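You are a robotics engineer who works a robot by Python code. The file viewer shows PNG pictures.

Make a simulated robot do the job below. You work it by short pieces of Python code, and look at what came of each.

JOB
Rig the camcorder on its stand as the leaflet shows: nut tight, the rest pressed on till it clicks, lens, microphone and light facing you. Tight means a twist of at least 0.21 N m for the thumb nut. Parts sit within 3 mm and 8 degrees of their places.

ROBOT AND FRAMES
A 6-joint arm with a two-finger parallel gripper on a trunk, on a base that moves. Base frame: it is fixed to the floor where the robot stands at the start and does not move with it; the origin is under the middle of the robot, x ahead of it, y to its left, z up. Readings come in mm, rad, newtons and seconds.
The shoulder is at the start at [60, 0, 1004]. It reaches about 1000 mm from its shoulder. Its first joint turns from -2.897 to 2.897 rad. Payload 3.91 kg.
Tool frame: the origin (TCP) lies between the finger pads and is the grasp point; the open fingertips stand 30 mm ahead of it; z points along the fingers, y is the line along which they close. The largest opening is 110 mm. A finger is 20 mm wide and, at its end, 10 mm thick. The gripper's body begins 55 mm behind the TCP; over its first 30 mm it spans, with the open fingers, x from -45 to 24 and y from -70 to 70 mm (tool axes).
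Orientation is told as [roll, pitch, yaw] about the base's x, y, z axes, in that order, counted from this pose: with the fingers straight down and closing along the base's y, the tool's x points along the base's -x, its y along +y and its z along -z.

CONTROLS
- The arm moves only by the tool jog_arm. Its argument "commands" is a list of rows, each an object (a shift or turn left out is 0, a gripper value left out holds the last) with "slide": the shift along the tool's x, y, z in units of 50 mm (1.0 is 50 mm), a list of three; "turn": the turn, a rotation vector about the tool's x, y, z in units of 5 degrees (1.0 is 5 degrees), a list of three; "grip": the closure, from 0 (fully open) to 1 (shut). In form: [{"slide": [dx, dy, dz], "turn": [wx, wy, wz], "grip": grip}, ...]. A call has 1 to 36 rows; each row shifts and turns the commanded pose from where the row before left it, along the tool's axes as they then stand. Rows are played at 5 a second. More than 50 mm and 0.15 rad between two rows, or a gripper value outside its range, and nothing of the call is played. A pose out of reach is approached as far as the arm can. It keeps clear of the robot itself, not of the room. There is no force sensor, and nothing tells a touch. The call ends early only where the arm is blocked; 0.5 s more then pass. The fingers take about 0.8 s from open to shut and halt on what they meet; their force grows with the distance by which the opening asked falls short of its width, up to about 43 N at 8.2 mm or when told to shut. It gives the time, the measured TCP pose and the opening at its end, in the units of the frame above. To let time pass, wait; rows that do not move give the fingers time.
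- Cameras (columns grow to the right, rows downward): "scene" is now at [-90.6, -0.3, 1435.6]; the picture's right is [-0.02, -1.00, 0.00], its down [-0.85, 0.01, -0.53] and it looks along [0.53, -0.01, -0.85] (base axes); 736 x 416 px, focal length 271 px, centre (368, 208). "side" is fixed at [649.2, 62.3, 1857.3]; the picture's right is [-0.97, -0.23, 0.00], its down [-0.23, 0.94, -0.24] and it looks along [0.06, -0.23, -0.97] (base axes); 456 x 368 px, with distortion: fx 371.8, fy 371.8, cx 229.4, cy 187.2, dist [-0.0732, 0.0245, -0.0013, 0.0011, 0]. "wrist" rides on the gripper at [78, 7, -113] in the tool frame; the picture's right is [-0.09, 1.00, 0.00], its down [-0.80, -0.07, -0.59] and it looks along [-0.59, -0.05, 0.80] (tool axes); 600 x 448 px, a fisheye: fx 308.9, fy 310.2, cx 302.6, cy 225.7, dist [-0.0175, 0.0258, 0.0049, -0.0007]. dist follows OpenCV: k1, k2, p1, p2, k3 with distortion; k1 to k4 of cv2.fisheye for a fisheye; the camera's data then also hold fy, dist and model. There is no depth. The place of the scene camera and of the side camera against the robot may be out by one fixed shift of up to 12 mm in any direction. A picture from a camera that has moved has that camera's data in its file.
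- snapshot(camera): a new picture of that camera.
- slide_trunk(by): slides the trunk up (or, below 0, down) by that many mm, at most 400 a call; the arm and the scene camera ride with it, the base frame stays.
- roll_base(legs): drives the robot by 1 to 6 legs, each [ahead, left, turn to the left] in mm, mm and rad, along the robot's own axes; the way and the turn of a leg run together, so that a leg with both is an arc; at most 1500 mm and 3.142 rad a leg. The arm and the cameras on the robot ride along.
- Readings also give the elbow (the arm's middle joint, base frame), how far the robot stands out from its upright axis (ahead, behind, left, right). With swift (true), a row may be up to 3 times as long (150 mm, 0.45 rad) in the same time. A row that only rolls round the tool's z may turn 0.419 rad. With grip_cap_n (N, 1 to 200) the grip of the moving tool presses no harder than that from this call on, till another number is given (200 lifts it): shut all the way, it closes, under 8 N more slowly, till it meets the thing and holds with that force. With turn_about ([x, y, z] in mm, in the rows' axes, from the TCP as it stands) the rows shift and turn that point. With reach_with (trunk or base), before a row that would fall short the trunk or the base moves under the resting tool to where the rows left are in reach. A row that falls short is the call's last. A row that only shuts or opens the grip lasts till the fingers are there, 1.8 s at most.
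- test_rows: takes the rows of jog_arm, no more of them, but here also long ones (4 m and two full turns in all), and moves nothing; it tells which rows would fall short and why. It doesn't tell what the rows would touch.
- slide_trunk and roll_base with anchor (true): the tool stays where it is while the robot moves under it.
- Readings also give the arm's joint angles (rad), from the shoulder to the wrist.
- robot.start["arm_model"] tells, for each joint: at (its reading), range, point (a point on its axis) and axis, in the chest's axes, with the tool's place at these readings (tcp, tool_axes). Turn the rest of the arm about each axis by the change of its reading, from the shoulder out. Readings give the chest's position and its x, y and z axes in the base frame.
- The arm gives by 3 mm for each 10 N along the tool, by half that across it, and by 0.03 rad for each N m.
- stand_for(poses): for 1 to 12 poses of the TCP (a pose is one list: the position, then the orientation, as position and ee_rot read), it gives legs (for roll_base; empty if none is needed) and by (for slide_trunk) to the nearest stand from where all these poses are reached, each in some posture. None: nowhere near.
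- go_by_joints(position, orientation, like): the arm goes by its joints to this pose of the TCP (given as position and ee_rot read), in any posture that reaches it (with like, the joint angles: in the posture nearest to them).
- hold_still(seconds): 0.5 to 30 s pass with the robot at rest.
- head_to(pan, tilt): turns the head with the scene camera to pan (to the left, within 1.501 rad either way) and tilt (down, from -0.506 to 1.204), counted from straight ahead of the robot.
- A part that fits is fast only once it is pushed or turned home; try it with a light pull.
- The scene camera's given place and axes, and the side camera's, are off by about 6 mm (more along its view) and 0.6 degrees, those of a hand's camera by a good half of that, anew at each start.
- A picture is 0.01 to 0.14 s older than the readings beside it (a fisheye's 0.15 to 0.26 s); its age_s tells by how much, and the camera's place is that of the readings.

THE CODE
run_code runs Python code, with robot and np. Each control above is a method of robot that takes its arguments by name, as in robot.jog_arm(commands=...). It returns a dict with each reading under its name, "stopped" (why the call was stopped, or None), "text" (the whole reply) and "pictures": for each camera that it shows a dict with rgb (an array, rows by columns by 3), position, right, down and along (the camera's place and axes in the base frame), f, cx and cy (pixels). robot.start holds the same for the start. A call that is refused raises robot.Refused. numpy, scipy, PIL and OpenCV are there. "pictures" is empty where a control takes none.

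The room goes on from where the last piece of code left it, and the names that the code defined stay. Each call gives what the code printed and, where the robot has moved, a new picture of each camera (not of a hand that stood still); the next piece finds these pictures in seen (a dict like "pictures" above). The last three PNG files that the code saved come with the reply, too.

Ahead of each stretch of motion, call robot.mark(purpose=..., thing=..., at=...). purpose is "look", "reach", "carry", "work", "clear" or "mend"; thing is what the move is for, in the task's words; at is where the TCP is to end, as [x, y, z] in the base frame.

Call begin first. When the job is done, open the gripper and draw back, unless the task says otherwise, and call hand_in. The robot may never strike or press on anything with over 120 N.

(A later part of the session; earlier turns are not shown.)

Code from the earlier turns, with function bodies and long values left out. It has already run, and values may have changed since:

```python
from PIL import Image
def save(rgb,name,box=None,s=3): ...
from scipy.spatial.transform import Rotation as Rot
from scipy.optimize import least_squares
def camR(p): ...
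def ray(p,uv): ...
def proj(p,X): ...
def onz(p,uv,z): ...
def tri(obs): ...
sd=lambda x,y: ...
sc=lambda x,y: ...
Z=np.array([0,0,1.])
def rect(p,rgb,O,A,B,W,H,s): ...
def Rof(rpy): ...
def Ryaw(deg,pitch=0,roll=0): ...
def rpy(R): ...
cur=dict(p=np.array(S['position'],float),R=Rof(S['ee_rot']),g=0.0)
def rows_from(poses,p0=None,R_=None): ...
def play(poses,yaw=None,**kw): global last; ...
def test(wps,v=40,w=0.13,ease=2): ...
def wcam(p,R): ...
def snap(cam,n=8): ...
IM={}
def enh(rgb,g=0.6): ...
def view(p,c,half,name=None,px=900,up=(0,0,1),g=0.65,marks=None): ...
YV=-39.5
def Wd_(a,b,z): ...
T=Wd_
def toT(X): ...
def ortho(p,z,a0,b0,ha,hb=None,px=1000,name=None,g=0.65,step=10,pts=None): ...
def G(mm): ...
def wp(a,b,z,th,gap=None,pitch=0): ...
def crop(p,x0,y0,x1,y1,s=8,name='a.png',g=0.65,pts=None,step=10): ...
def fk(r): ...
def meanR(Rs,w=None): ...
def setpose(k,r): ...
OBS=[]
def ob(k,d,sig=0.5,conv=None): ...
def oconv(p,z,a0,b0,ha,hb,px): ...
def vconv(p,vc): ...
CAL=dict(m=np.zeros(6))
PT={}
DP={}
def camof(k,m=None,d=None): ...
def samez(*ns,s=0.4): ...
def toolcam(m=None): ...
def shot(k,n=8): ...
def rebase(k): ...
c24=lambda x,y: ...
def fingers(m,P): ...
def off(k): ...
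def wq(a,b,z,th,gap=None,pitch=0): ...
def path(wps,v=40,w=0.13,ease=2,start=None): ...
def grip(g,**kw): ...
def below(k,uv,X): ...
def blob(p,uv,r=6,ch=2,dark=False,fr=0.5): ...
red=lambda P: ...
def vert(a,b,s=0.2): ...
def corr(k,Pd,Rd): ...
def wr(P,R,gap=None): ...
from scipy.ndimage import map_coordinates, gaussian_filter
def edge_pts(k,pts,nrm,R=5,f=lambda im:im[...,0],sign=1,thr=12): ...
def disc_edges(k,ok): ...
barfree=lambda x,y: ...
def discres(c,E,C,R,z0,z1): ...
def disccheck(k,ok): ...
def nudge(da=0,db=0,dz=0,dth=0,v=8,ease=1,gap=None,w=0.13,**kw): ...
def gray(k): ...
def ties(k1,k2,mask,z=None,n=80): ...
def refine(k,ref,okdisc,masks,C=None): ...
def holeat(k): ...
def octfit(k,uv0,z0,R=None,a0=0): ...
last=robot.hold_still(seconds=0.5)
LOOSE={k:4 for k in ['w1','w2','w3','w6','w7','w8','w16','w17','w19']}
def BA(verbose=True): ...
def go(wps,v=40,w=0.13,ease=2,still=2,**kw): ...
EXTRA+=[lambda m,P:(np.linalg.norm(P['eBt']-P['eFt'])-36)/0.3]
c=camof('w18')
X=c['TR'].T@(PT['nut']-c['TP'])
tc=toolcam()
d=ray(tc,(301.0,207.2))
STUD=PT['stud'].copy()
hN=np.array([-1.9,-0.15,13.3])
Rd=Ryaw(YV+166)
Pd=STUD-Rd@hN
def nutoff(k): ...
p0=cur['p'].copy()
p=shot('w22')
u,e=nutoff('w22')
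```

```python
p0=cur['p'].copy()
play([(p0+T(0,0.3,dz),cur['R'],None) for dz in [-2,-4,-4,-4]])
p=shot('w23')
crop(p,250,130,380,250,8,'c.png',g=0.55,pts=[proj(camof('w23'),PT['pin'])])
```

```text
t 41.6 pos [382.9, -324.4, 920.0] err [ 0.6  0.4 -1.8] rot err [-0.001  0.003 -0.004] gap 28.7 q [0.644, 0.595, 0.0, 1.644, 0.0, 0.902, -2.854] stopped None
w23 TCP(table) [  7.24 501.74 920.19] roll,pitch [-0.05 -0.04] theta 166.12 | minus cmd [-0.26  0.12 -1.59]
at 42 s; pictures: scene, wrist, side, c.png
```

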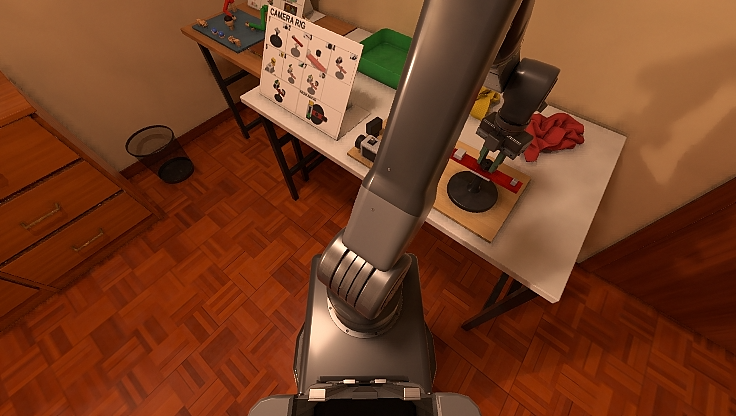

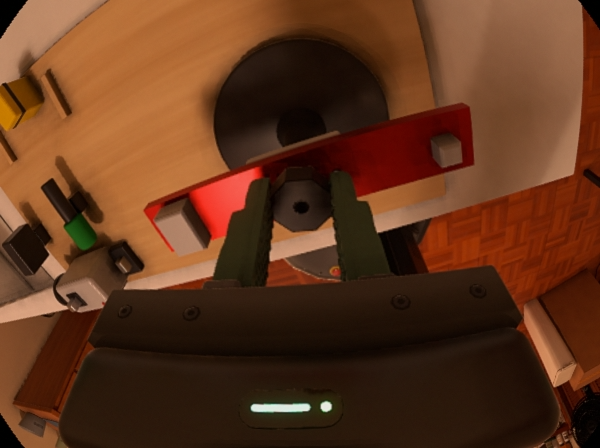

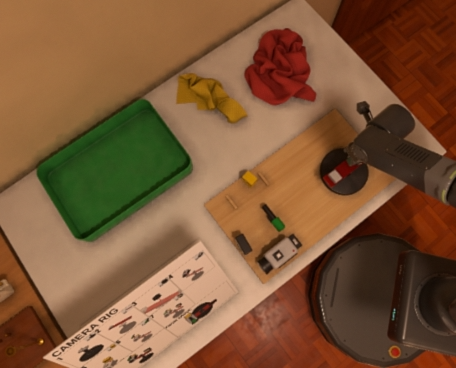

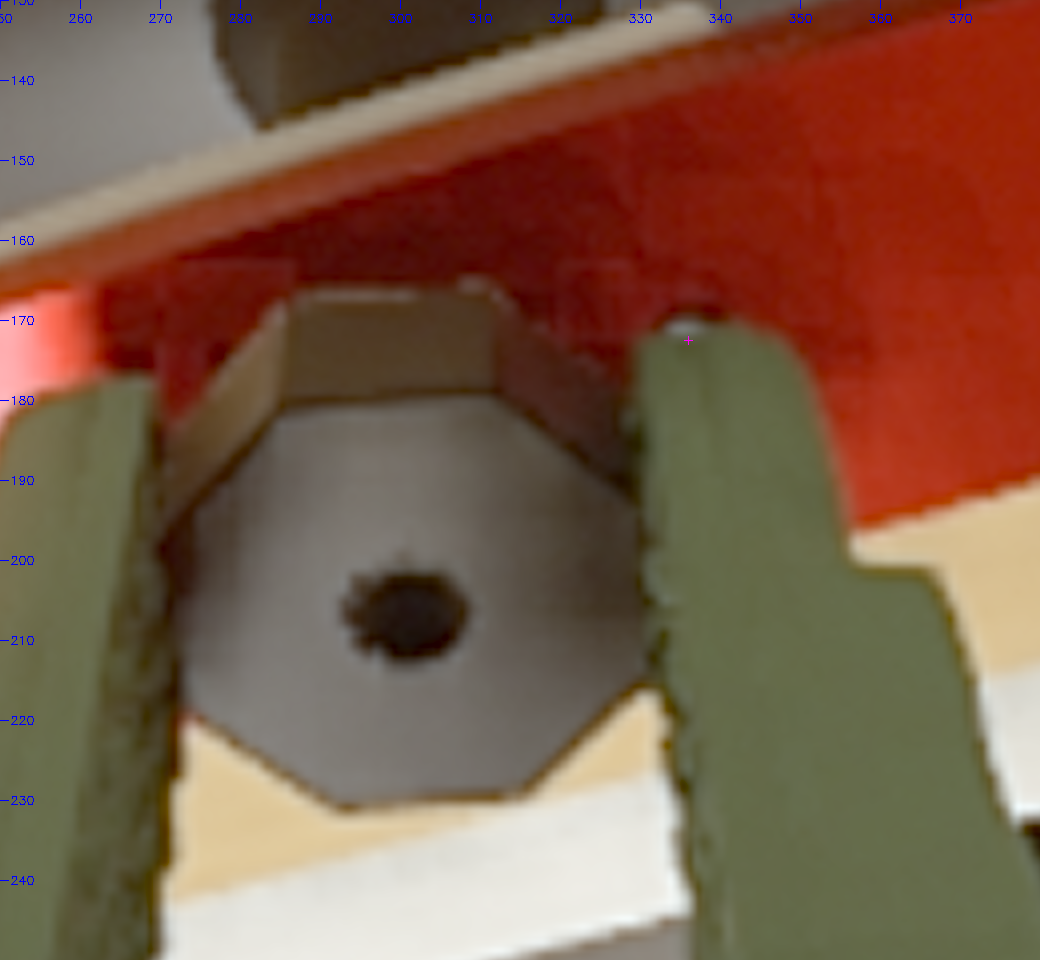

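```python
def spin(dth,dz=0,w=0.145,ax=None,pre=0,still=2,g=None,**kw):
    ax=hN if ax is None else ax
    C=cur['p']+cur['R']@np.r_[ax[:2],0];n=int(np.ceil(abs(np.radians(dth))/w))+1
    wt=np.ones(n);wt[0]=wt[-1]=.5;f=np.cumsum(wt)/wt.sum();ps=[]
    for t in f:
        R=cur['R']@Rot.from_rotvec([0,0,-np.radians(dth)*t]).as_matrix()
        ps.append((C+(pre+dz*t)*Z-R@np.r_[ax[:2],0],R,g))
    return play(ps+[ps[-1]]*still,cur['yaw']+dth,**kw)
robot.mark(purpose='work',thing='thumb nut',at=(STUD+[0,0,20]).tolist())
spin(-121,-0.5,pre=-2,grip_cap_n=16)
p=shot('w24')
crop(p,240,130,380,250,8,'c.png',g=0.55,pts=[proj(camof('w24'),PT['pin'])])
```

```text
t 45.3 pos [381.4, -323.2, 920.3] err [2.  0.1 1. ] rot err [-0.005  0.002 -0.002] gap 28.7 q [0.644, 0.592, 0.0, 1.649, -0.002, 0.897, -0.744] stopped None
w24 TCP(table) [  7.54 499.81 920.36] roll,pitch [-0.11 -0.04] theta 45.29 | minus cmd [-0.61  1.45  1.08]
at 45 s; pictures: scene, wrist, side, c.png
```

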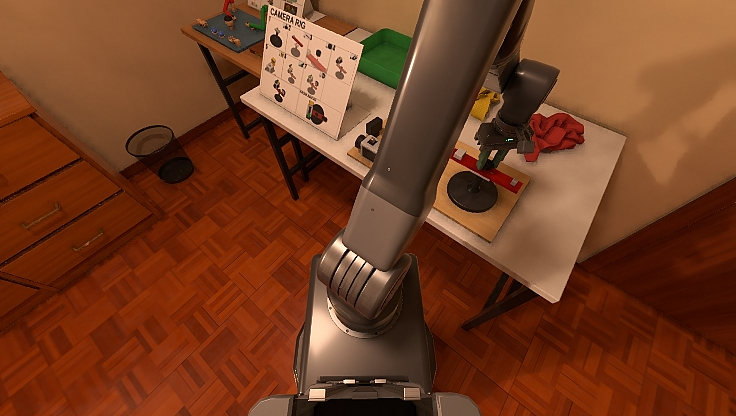

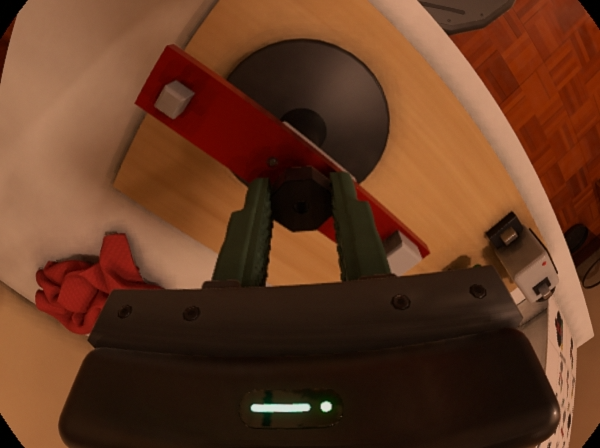

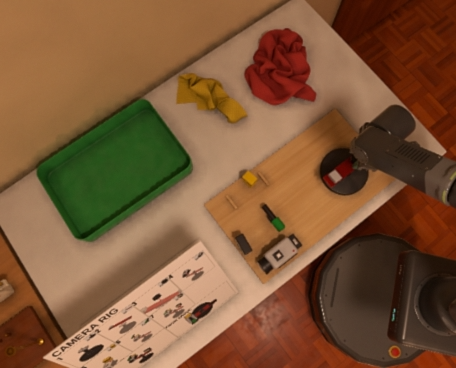

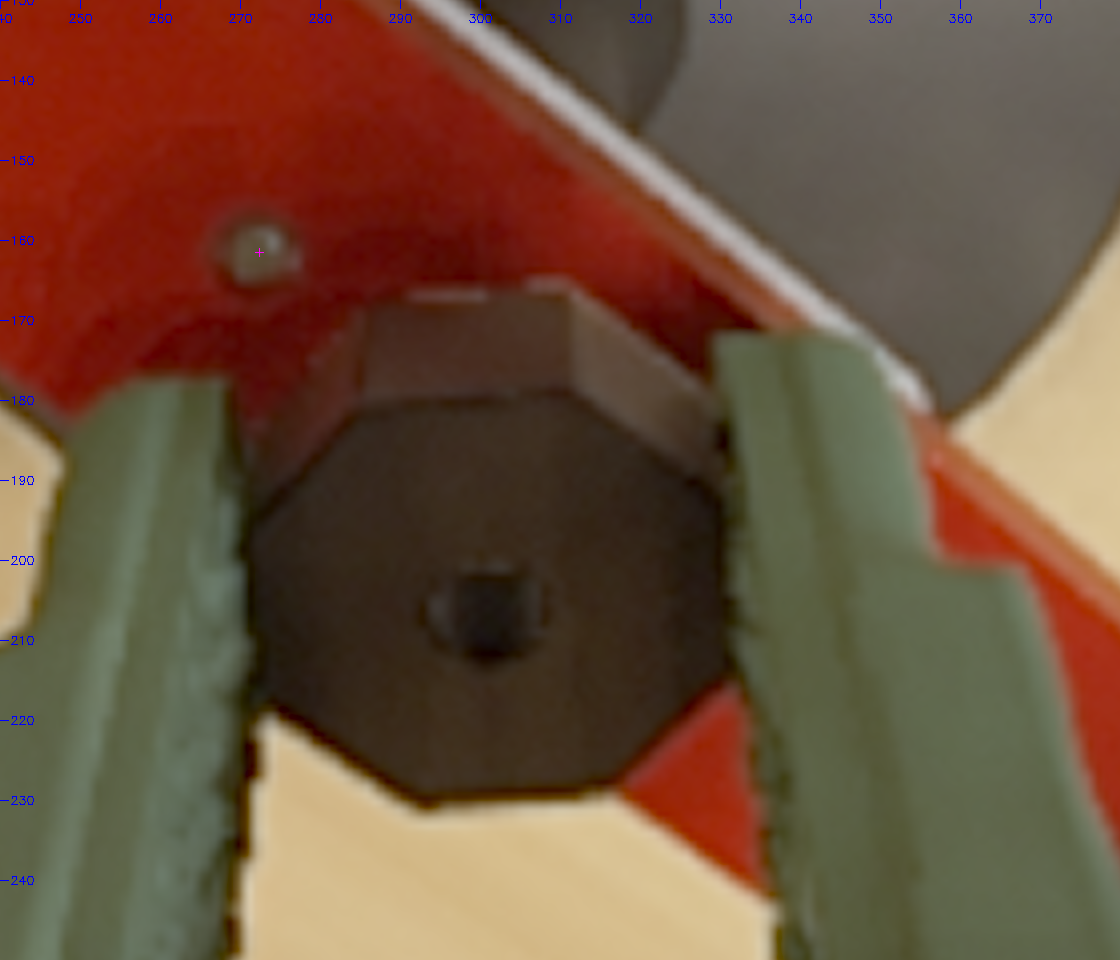

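```python
spin(-194,-0.6)
p=shot('w25')
crop(p,240,130,380,250,8,'c.png',g=0.55,pts=[proj(camof('w25'),PT['pin'])]);print(last['text'])
```

```text
t 50.8 pos [383.1, -323.7, 919.2] err [-0.  -0.   0.5] rot err [-0.008  0.005 -0.006] gap 28.7 q [0.639, 0.597, 0.0, 1.644, -0.007, 0.899, 2.655] stopped None
w25 TCP(table) [  6.34 501.59 919.76] roll,pitch [ 0.25 -0.06] theta -148.96 | minus cmd [0.3  0.09 1.07]
time_s: 50.8
position: [383.1, -323.7, 919.2]
ee_rot: [0.005, -0.001, 2.994]
finger_gap: 28.7
joint angles: [0.639, 0.597, 0.0, 1.644, -0.007, 0.899, 2.655]
elbow: [221.4, -119.1, 1387.9]
joints allow a turn about the tool's z of: [0.349, -5.585]
trunk travel left (down, up): [-419.0, 121.0]
robot x, y, heading: [-0.8, -0.9, -0.004]
stands out: [486.0, 280.0, 280.0, 382.0]
chest position: [0.3, -1.1, 1005.0]
chest axes: [[1.0, 0.0001, -0.0002], [-0.0001, 1.0, 0.0011], [0.0002, -0.0011, 1.0]]
head pan, tilt: [-0.016, 1.011]
at 51 s; pictures: scene, wrist, side, c.png
```

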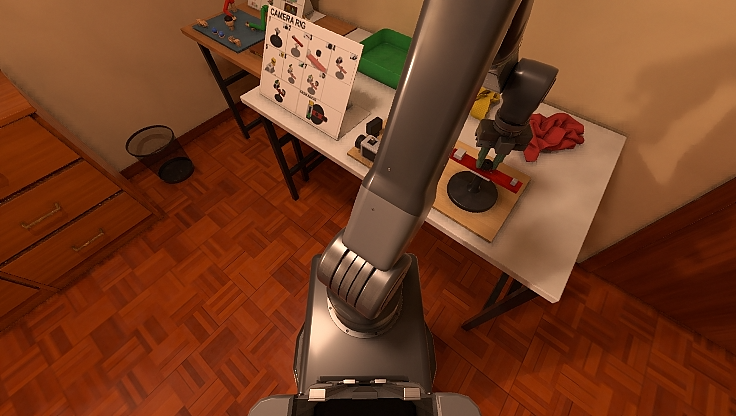

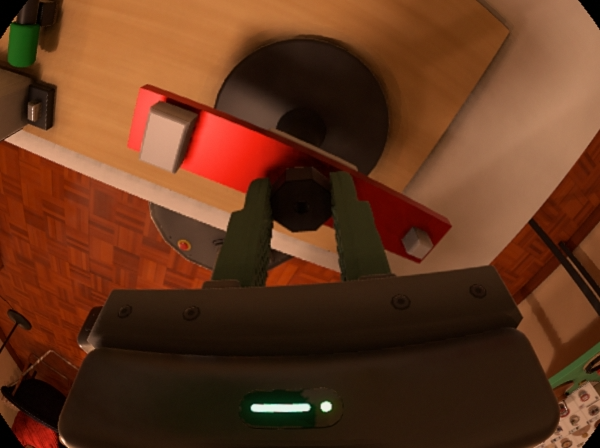

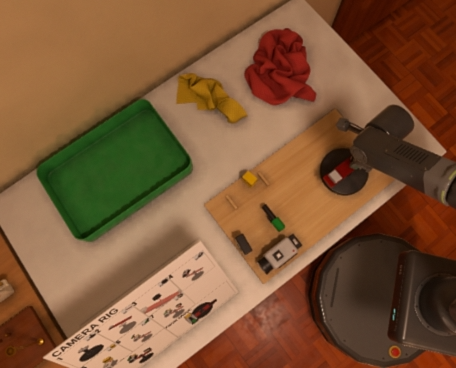

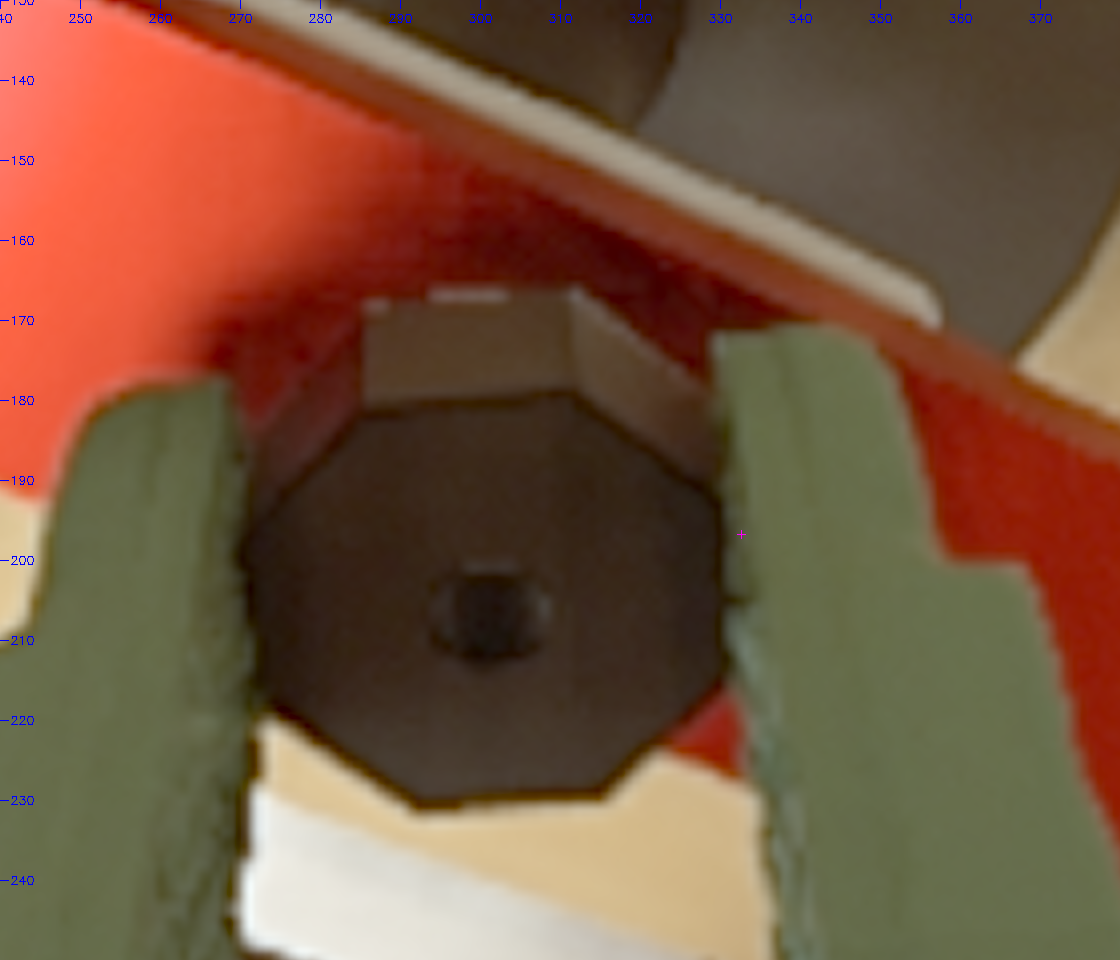

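```python
def box_edges(C,ang,dim,o,n=14,inner=False):
    """silhouette edge samples of an upright box, centre C (base frame), turned ang deg in the table frame"""
    ex=T(np.cos(np.radians(ang)),np.sin(np.radians(ang)),0);ey=np.cross(Z,ex);E=np.array([ex,ey,Z]);h=np.array(dim)/2;lo=E@(o-C);P=[];Tn=[];loc=[]
    for i in range(3):
        j,k=[x for x in range(3) if x!=i]
        for sj in(-1,1):
            for sk in(-1,1):
                fj=lo[j]*sj>h[j];fk=lo[k]*sk>h[k]
                if fj!=fk or (inner and fj and fk):
                    m=max(2,int(dim[i]/5))
                    for t in np.linspace(-1,1,m+2)[1:-1]:
                        l=np.zeros(3);l[i]=t;l[j]=sj;l[k]=sk;loc.append(l);Tn.append(E[i])
    return np.array(loc),np.array(Tn)
def box_pts(C,ang,dim,loc):
    ex=T(np.cos(np.radians(ang)),np.sin(np.radians(ang)),0);return C+(loc*np.array(dim)/2)@np.array([ex,np.cross(Z,ex),Z])
def find_edges(k,c,P,Tn,ok,R=3,f=lambda im:im[...,1],sign=0,thr=6,cen=None):
    g=gaussian_filter(f(IM[k]['rgb']).astype(float),0.5);q=proj(c,P).reshape(-1,2);t=proj(c,P+Tn).reshape(-1,2)-q;t/=np.linalg.norm(t,axis=1)[:,None];n=np.c_[-t[:,1],t[:,0]]
    if cen is not None: n*=np.sign(((q-proj(c,cen))*n).sum(1))[:,None]
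    s=np.arange(-R,R+.01,.1);idx=[];out=[]
    for i in range(len(q)):
        if not(5<q[i,0]<594 and 5<q[i,1]<440 and ok(*q[i])): continue
        v=np.mean([map_coordinates(g,[q[i,1]+s*n[i,1]+u*t[i,1],q[i,0]+s*n[i,0]+u*t[i,0]],order=3,prefilter=False) for u in(-1.5,0,1.5)],0)
        d=np.gradient(v,.1);d=np.abs(d) if sign==0 else d*sign;j=d.argmax()
        if d[j]>thr and 2<j<len(s)-3: idx.append(i);out.append(q[i]+s[j]*n[i])
    return np.array(idx,int),np.array(out).reshape(-1,2),n[idx]
nog=lambda x,y:not((y>160 and 205<x<400) or y>258 or np.hypot(x-300,y-224)>335)
BAR=dict(C=T(6.7,500.5,880),ang=0.35,dim=[200,36,8])
def barpose(k,ok=nog,show=False,free=True):
    d=DP.get(k,np.zeros(6)).copy()
    for it in range(2):
        c=camof(k,None,d);loc,Tn=box_edges(BAR['C'],BAR['ang'],BAR['dim'],c['position']);P=box_pts(BAR['C'],BAR['ang'],BAR['dim'],loc)
        keep=np.abs(loc[:,0])>0.4;P,Tn=P[keep],Tn[keep]
        i,q,n=find_edges(k,c,P,Tn,ok,R=3-it,sign=1,cen=BAR['C'],thr=12)
        s=least_squares(lambda d:np.r_[((proj(camof(k,None,d),P[i])-q)*n).sum(1)/.25,d/[1,1,1,.002,.002,.03]],d,loss='soft_l1',x_scale='jac');d=s.x
    c=camof(k,None,d);e=np.degrees(rpy(c['TR']));ec=np.degrees(rpy(IM[k]['cmd'][1]))
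    print(k,len(i),'rms',(np.std(s.fun[:-6])*.25).round(2),'TCP',toT(c['TP']).round(2),'rp',e[:2].round(2),'theta',((e[2]-YV+180)%360-180).round(2),'minus cmd',((e[2]-ec[2]+180)%360-180).round(2))
    if show: crop(IM[k],100,20,500,290,3.5,'a.png',pts=q)
    return d
for k in ['w20','w21','w22','w23','w24','w25']: barpose(k,show=(k=='w25'))
```

```text
w20 49 rms 0.09 TCP [  9.12 502.42 963.25] rp [0.21 0.06] theta 165.93 minus cmd -0.07
w21 43 rms 0.14 TCP [  7.3  503.44 931.75] rp [-0.23  0.02] theta 166.36 minus cmd -0.02
w22 44 rms 0.15 TCP [  6.94 501.72 923.85] rp [-0.24  0.  ] theta 166.35 minus cmd -0.03
w23 45 rms 0.16 TCP [  7.22 502.02 920.05] rp [-0.16  0.02] theta 166.37 minus cmd -0.01
w24 33 rms 0.16 TCP [  7.71 499.58 919.98] rp [-0.08 -0.06] theta 46.02 minus cmd 0.64
w25 43 rms 0.22 TCP [  5.56 501.95 919.09] rp [ 0.31 -0.03] theta -148.28 minus cmd 0.34
at 51 s; pictures: a.png
```

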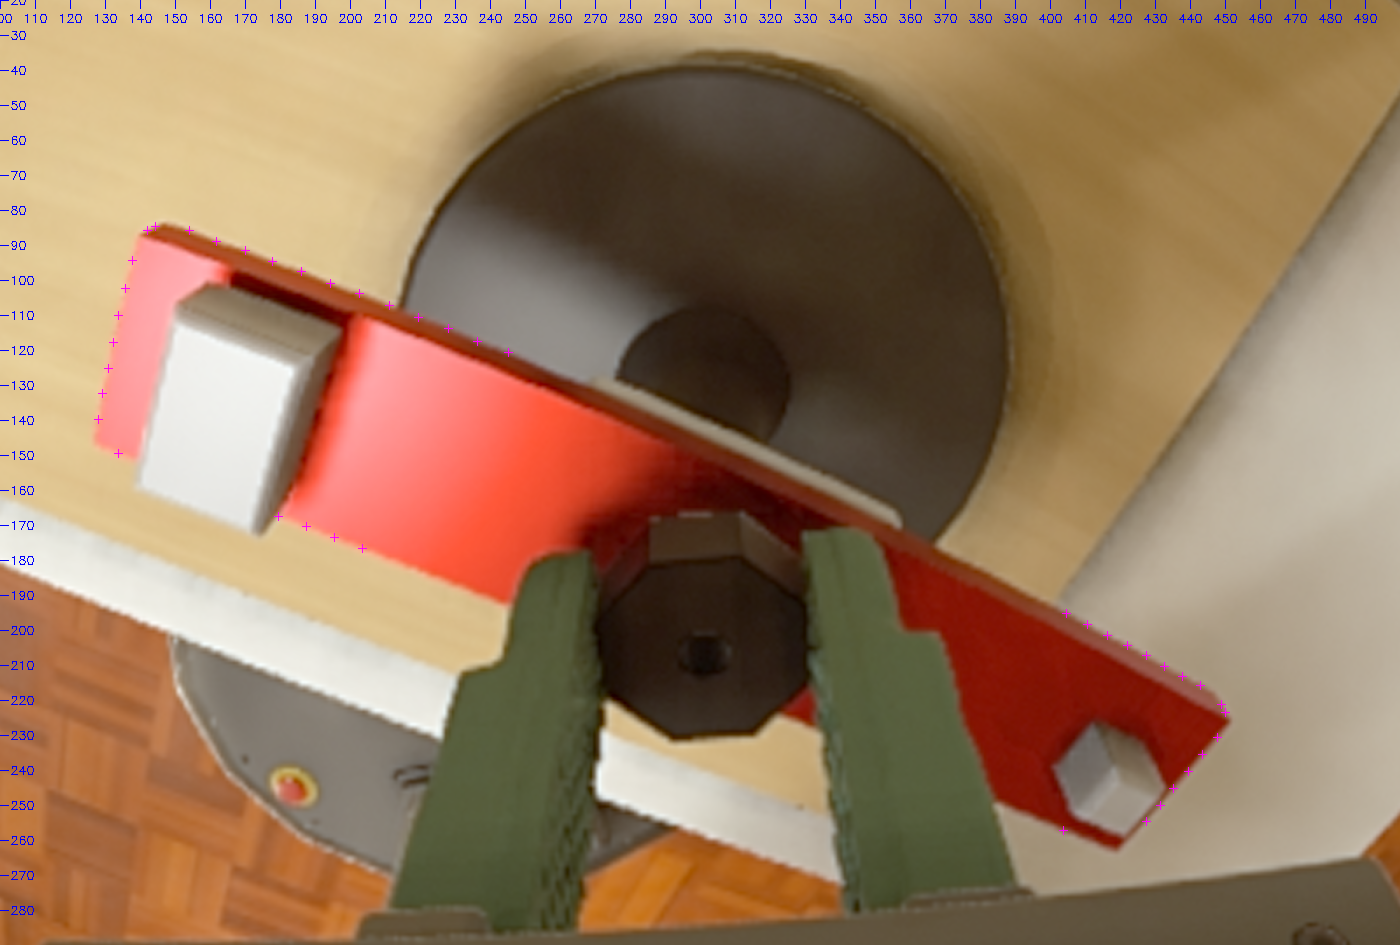

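```python
def rolls(P,R,dth,w,g=None):
    n=int(np.ceil(abs(np.radians(dth))/w))+1;wt=np.ones(n);wt[0]=wt[-1]=.5
    return [(P,R@Rot.from_rotvec([0,0,-np.radians(dth)*t]).as_matrix(),g) for t in np.cumsum(wt)/wt.sum()]
_rf=rows_from
def rows_from(poses,p0=None,R_=None):
    rows=_rf(poses,p0,R_)
    for r in rows:
        r['slide']=[0.0 if abs(x)<1e-9 else x for x in r['slide']];r['turn']=[0.0 if abs(x)<1e-9 else x for x in r['turn']]
    return rows
def rewind(zc,dth=315,lift=3.0):
    P1=cur['p']+lift*Z;P2=T(6.9,500.3,zc);R=cur['R']
    ps=[(P1,R,None),(P1,R,G(44)),(P2,R,None)]+rolls(P2,R,dth,0.4);R2=ps[-1][1]
    ps+=[(P2,R2,None),(P2,R2,1.0),(P2,R2,None)]
    return play(ps,cur['yaw']+dth,grip_cap_n=16)
print(toT(cur['p']))
rewind(921.3)
p=shot('w26');barpose('w26')
crop(p,240,130,380,250,8,'c.png',g=0.55)
```

```text
[  6.041 501.503 918.684]
t 57.3 pos [382.1, -322.8, 921.5] err [0.4 0.8 0.2] rot err [-0.004  0.006 -0.006] gap 28.6 q [0.641, 0.592, 0.0, 1.646, -0.003, 0.906, -2.848] stopped None
w26 TCP(table) [  6.65 500.22 921.71] roll,pitch [ 0.13 -0.12] theta 166.06 | minus cmd [-0.25 -0.08  0.41]
w26 45 rms 0.15 TCP [  6.69 500.55 920.68] rp [ 0.02 -0.05] theta 166.43 minus cmd 0.05
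at 57 s; pictures: scene, wrist, side, c.png
```

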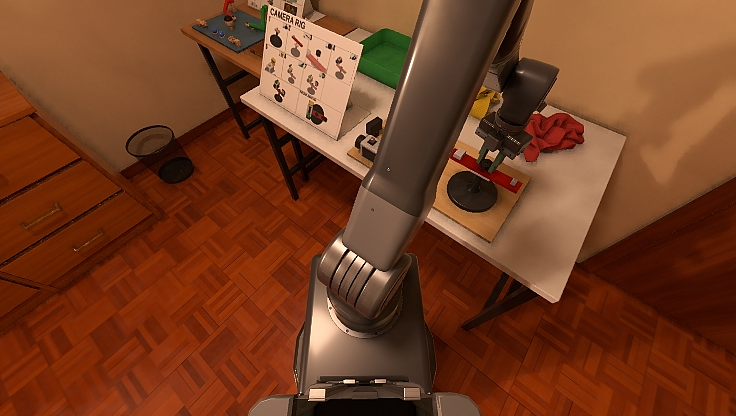

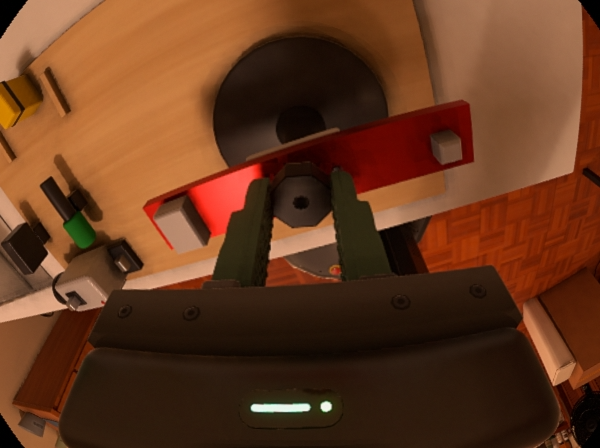

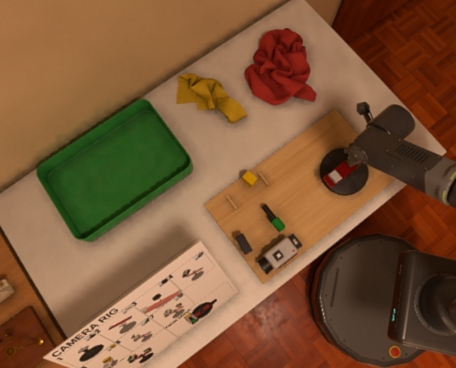

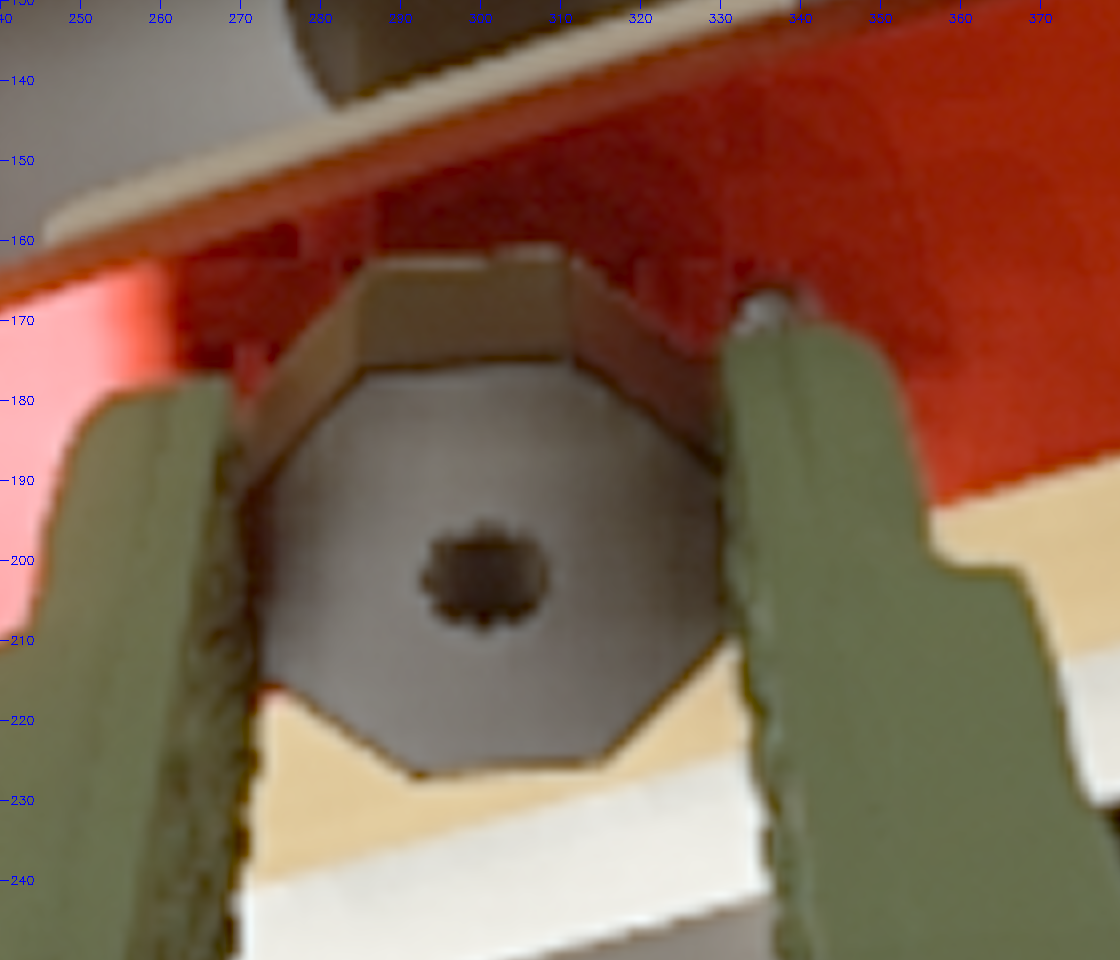

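```python
def stroke(dth,dz,w=0.3,**kw):
    P=cur['p']+dz*Z;R=cur['R'];ps=([(P,R,None)] if dz else [])+rolls(P,R,dth,w);return play(ps+[ps[-1]]*2,cur['yaw']+dth,**kw)
stroke(-315,-3.0)
p=shot('w27');barpose('w27')
crop(p,240,130,380,250,8,'c.png',g=0.55)
```

```text
t 62.2 pos [382.6, -324.1, 920.4] err [ 0.9 -0.5  2.1] rot err [-0.007  0.008 -0.003] gap 28.6 q [0.641, 0.595, 0.0, 1.649, -0.007, 0.897, 2.651] stopped None
w27 TCP(table) [  6.8  500.63 920.33] roll,pitch [ 0.26 -0.15] theta -148.81 | minus cmd [-0.1   0.33  2.03]
w27 44 rms 0.18 TCP [  6.21 500.64 919.31] rp [ 0.3  -0.11] theta -148.1 minus cmd 0.52
at 62 s; pictures: scene, wrist, side, c.png
```

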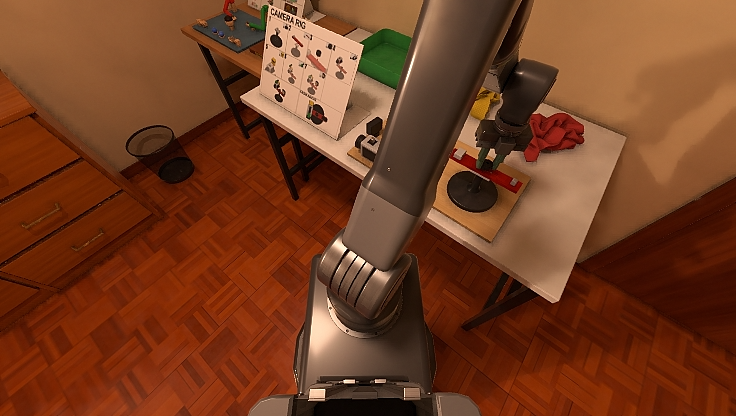

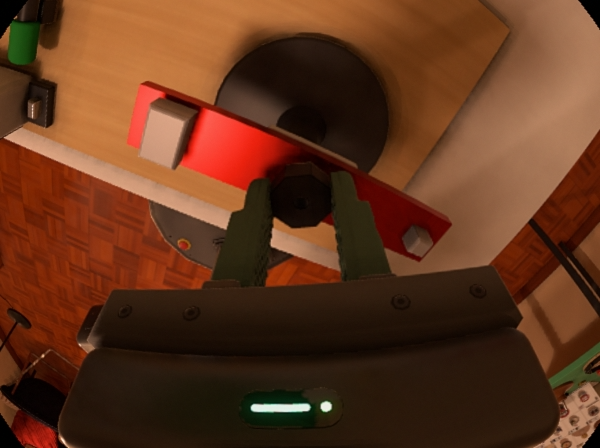

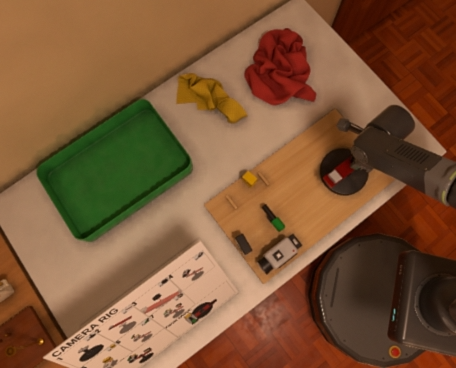

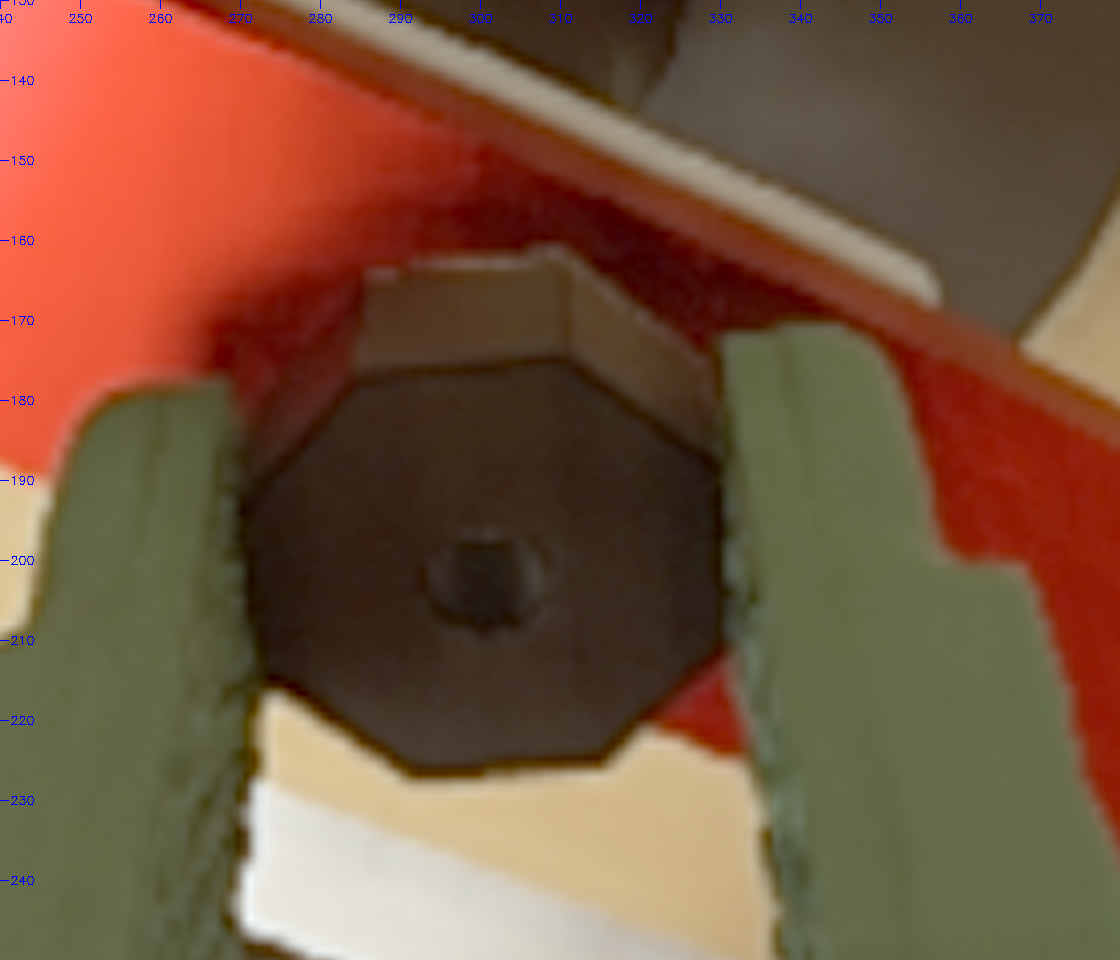

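```python
rewind(919.6,lift=1.5)
p=shot('w28');barpose('w28')
stroke(-180,-2.0)
p=shot('w29');barpose('w29')
Image.fromarray(np.hstack([crop(IM[k],255,150,350,240,7,None,g=0.55) for k in ['w28','w29']])).save('c.png')
```

```text
t 68.6 pos [381.1, -321.9, 917.9] err [-0.6  1.7 -1.7] rot err [-0.     0.004 -0.001] gap 28.6 q [0.642, 0.597, 0.0, 1.648, 0.002, 0.901, -2.855] stopped None
w28 TCP(table) [  6.2  499.11 918.6 ] roll,pitch [-0.05 -0.24] theta 166.31 | minus cmd [-0.7  -1.19 -1.  ]
w28 45 rms 0.16 TCP [  6.61 500.24 918.13] rp [-0.08 -0.2 ] theta 166.6 minus cmd 0.22
t 71.8 pos [382.9, -323.5, 917.4] err [ 1.2  0.1 -0.2] rot err [-0.007  0.003  0.001] gap 28.6 q [0.641, 0.599, 0.0, 1.648, -0.005, 0.892, 0.29] stopped None
w29 TCP(table) [  6.54 501.33 917.76] roll,pitch [-0.1  -0.14] theta -13.59 | minus cmd [-0.36  1.03  0.16]
w29 45 rms 0.14 TCP [  6.33 501.34 917.68] rp [-0.17 -0.12] theta -13.11 minus cmd 0.51
at 72 s; pictures: scene, wrist, side, c.png
```

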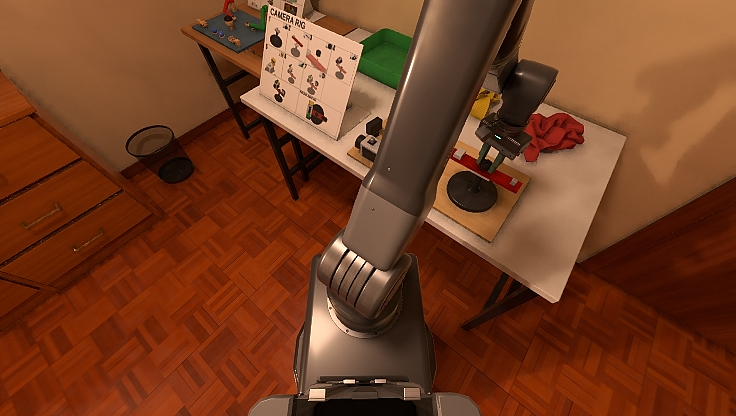

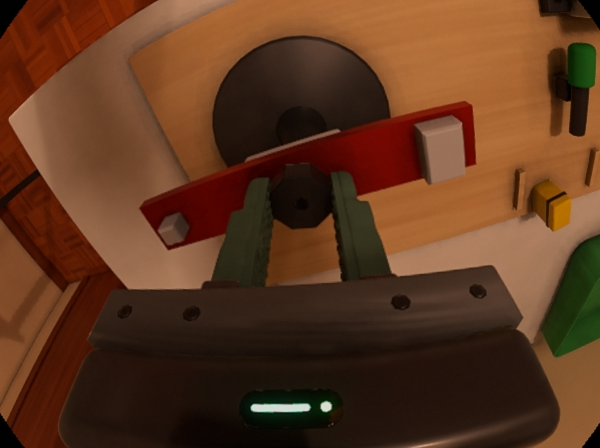

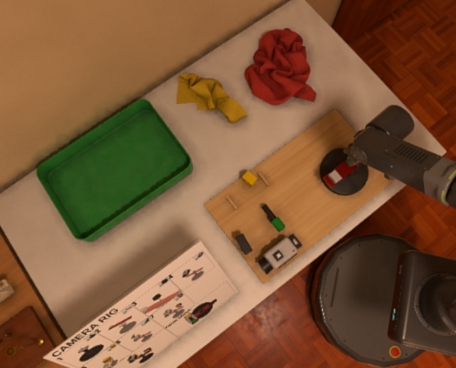

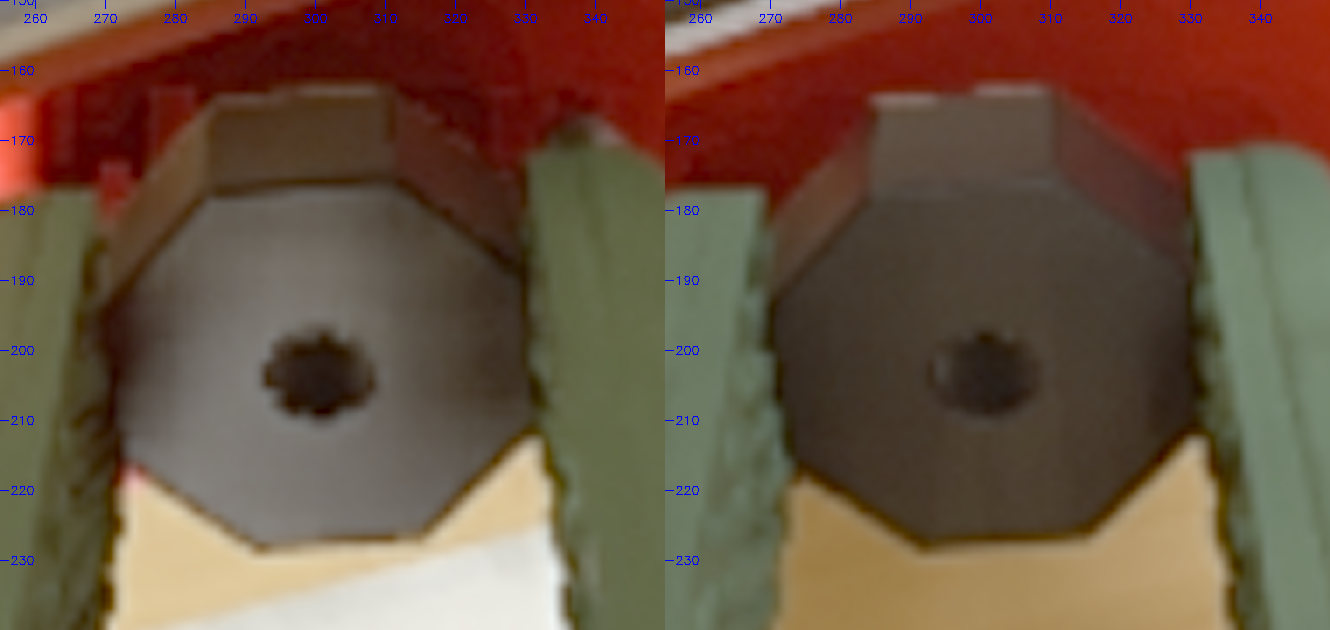

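```python
stroke(-135,-0.5,w=0.25)
p=shot('w30');barpose('w30')
Image.fromarray(np.hstack([crop(IM[k],255,150,350,240,7,None,g=0.55) for k in ['w27','w30']])).save('c.png')
IM['sc3']=snap('scene',8);crop(IM['sc3'],460,140,515,190,18,'b.png')
```

```text
t 74.7 pos [380.7, -322.2, 918.3] err [-1.   1.4  1.2] rot err [-0.006  0.007  0.001] gap 28.6 q [0.641, 0.599, 0.0, 1.651, -0.005, 0.894, 2.646] stopped None
w30 TCP(table) [  6.85 499.2  917.82] roll,pitch [ 0.09 -0.19] theta -148.59 | minus cmd [-0.05 -1.1   0.72]
w30 42 rms 0.21 TCP [  6.47 500.43 916.91] rp [ 0.18 -0.15] theta -147.81 minus cmd 0.81
at 75 s; pictures: scene, wrist, side, c.png, b.png
```

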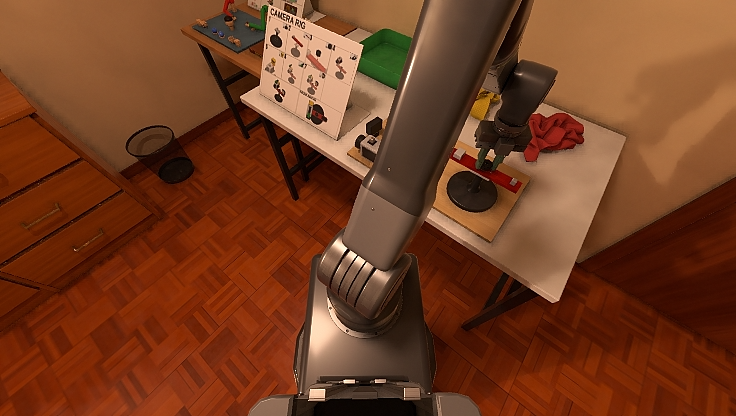

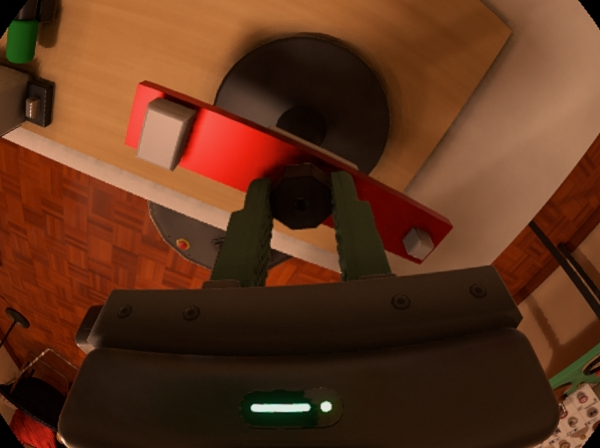

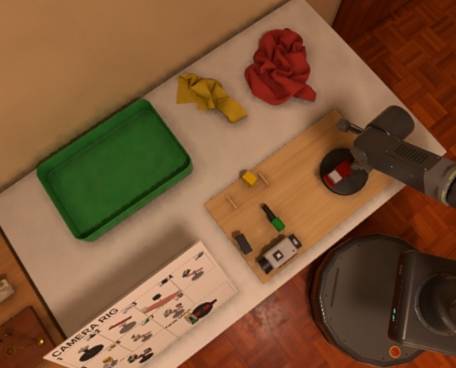

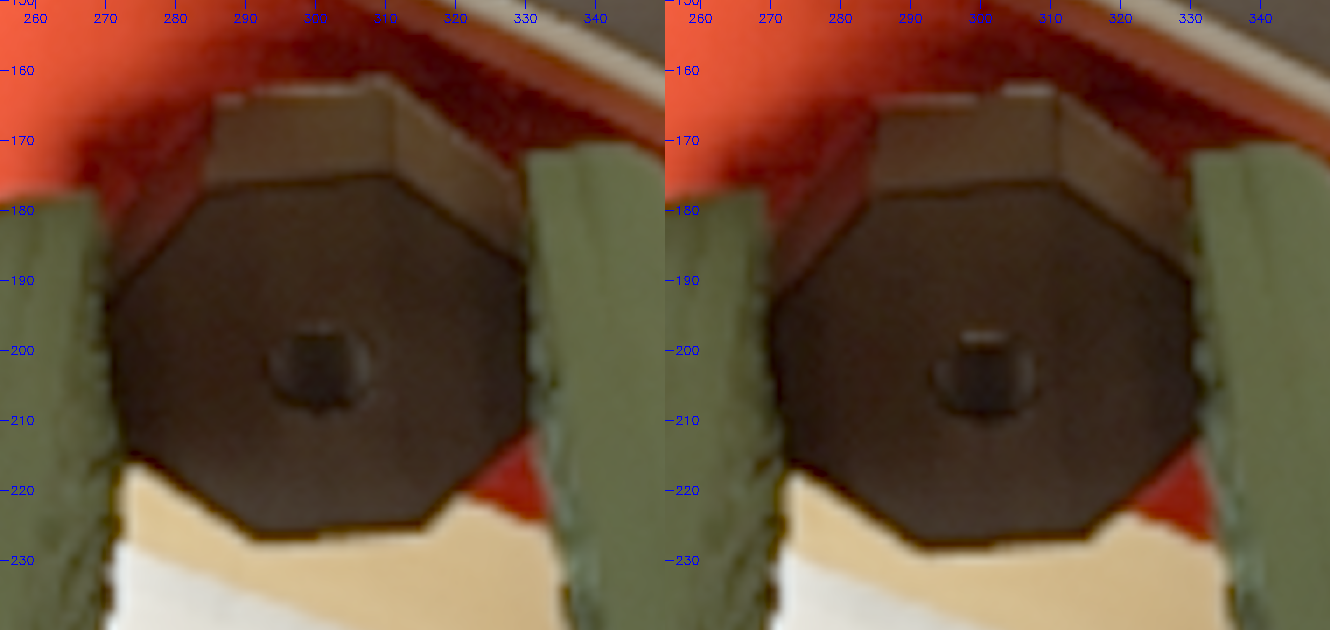

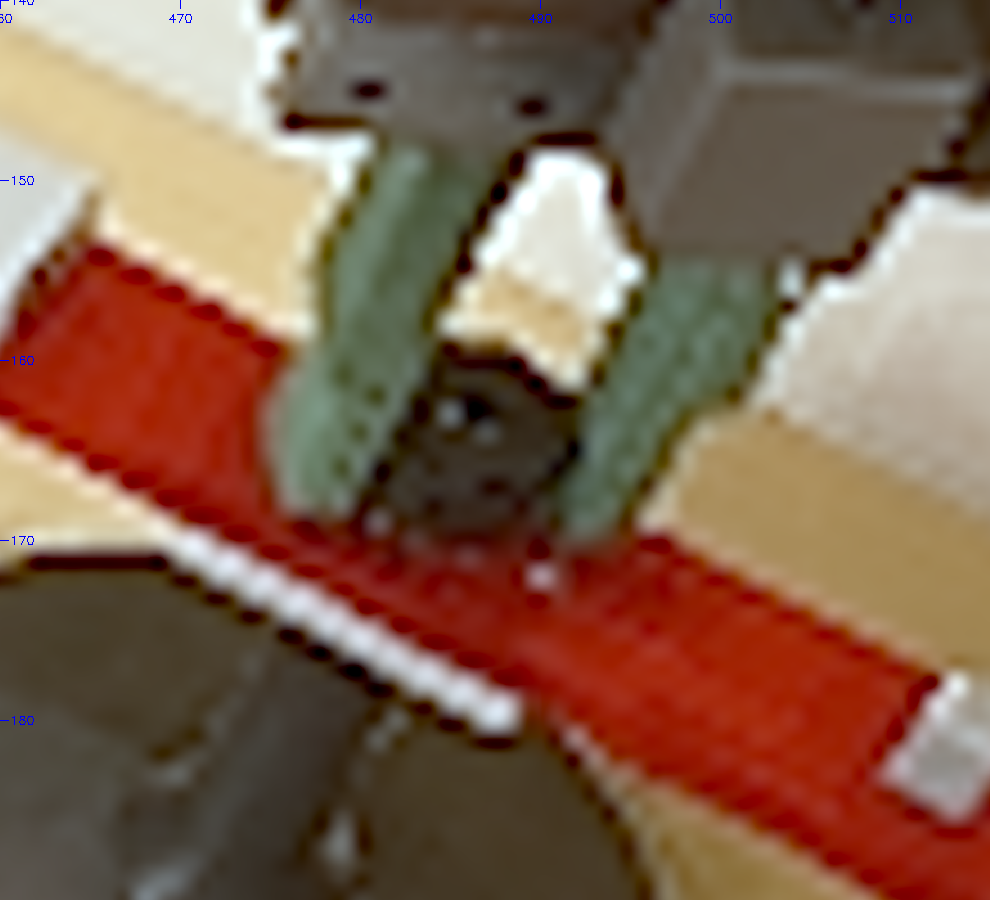

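```python
rewind(918.4,lift=1.3)
p=shot('w31');barpose('w31')
stroke(-90,-1.0,w=0.22)
p=shot('w32');barpose('w32')
Image.fromarray(np.hstack([crop(IM[k],255,150,350,240,7,None,g=0.55) for k in ['w31','w32']])).save('c.png')
```

```text
t 81.2 pos [381.1, -321.7, 918.3] err [-0.6  1.9 -0.1] rot err [ 0.001  0.005 -0.005] gap 28.6 q [0.642, 0.599, 0.0, 1.648, 0.002, 0.897, -2.852] stopped None
w31 TCP(table) [  6.15 499.37 918.09] roll,pitch [-0.08 -0.21] theta 166.09 | minus cmd [-0.75 -0.93 -0.31]
w31 45 rms 0.16 TCP [  6.71 500.32 916.88] rp [-0.07 -0.17] theta 166.45 minus cmd 0.07
t 83.7 pos [384.9, -323.1, 916.3] err [ 3.2  0.5 -1.1] rot err [-0.    -0.001 -0.006] gap 28.6 q [0.644, 0.599, 0.0, 1.648, 0.007, 0.892, -1.288] stopped None
w32 TCP(table) [  5.39 501.51 917.15] roll,pitch [ 0.02 -0.34] theta 76.11 | minus cmd [-1.51  1.21 -0.25]
w32 15 rms 0.14 TCP [  6.19 499.72 919.04] rp [ 0.02 -0.32] theta 77.02 minus cmd 0.64
at 84 s; pictures: scene, wrist, side, c.png
```

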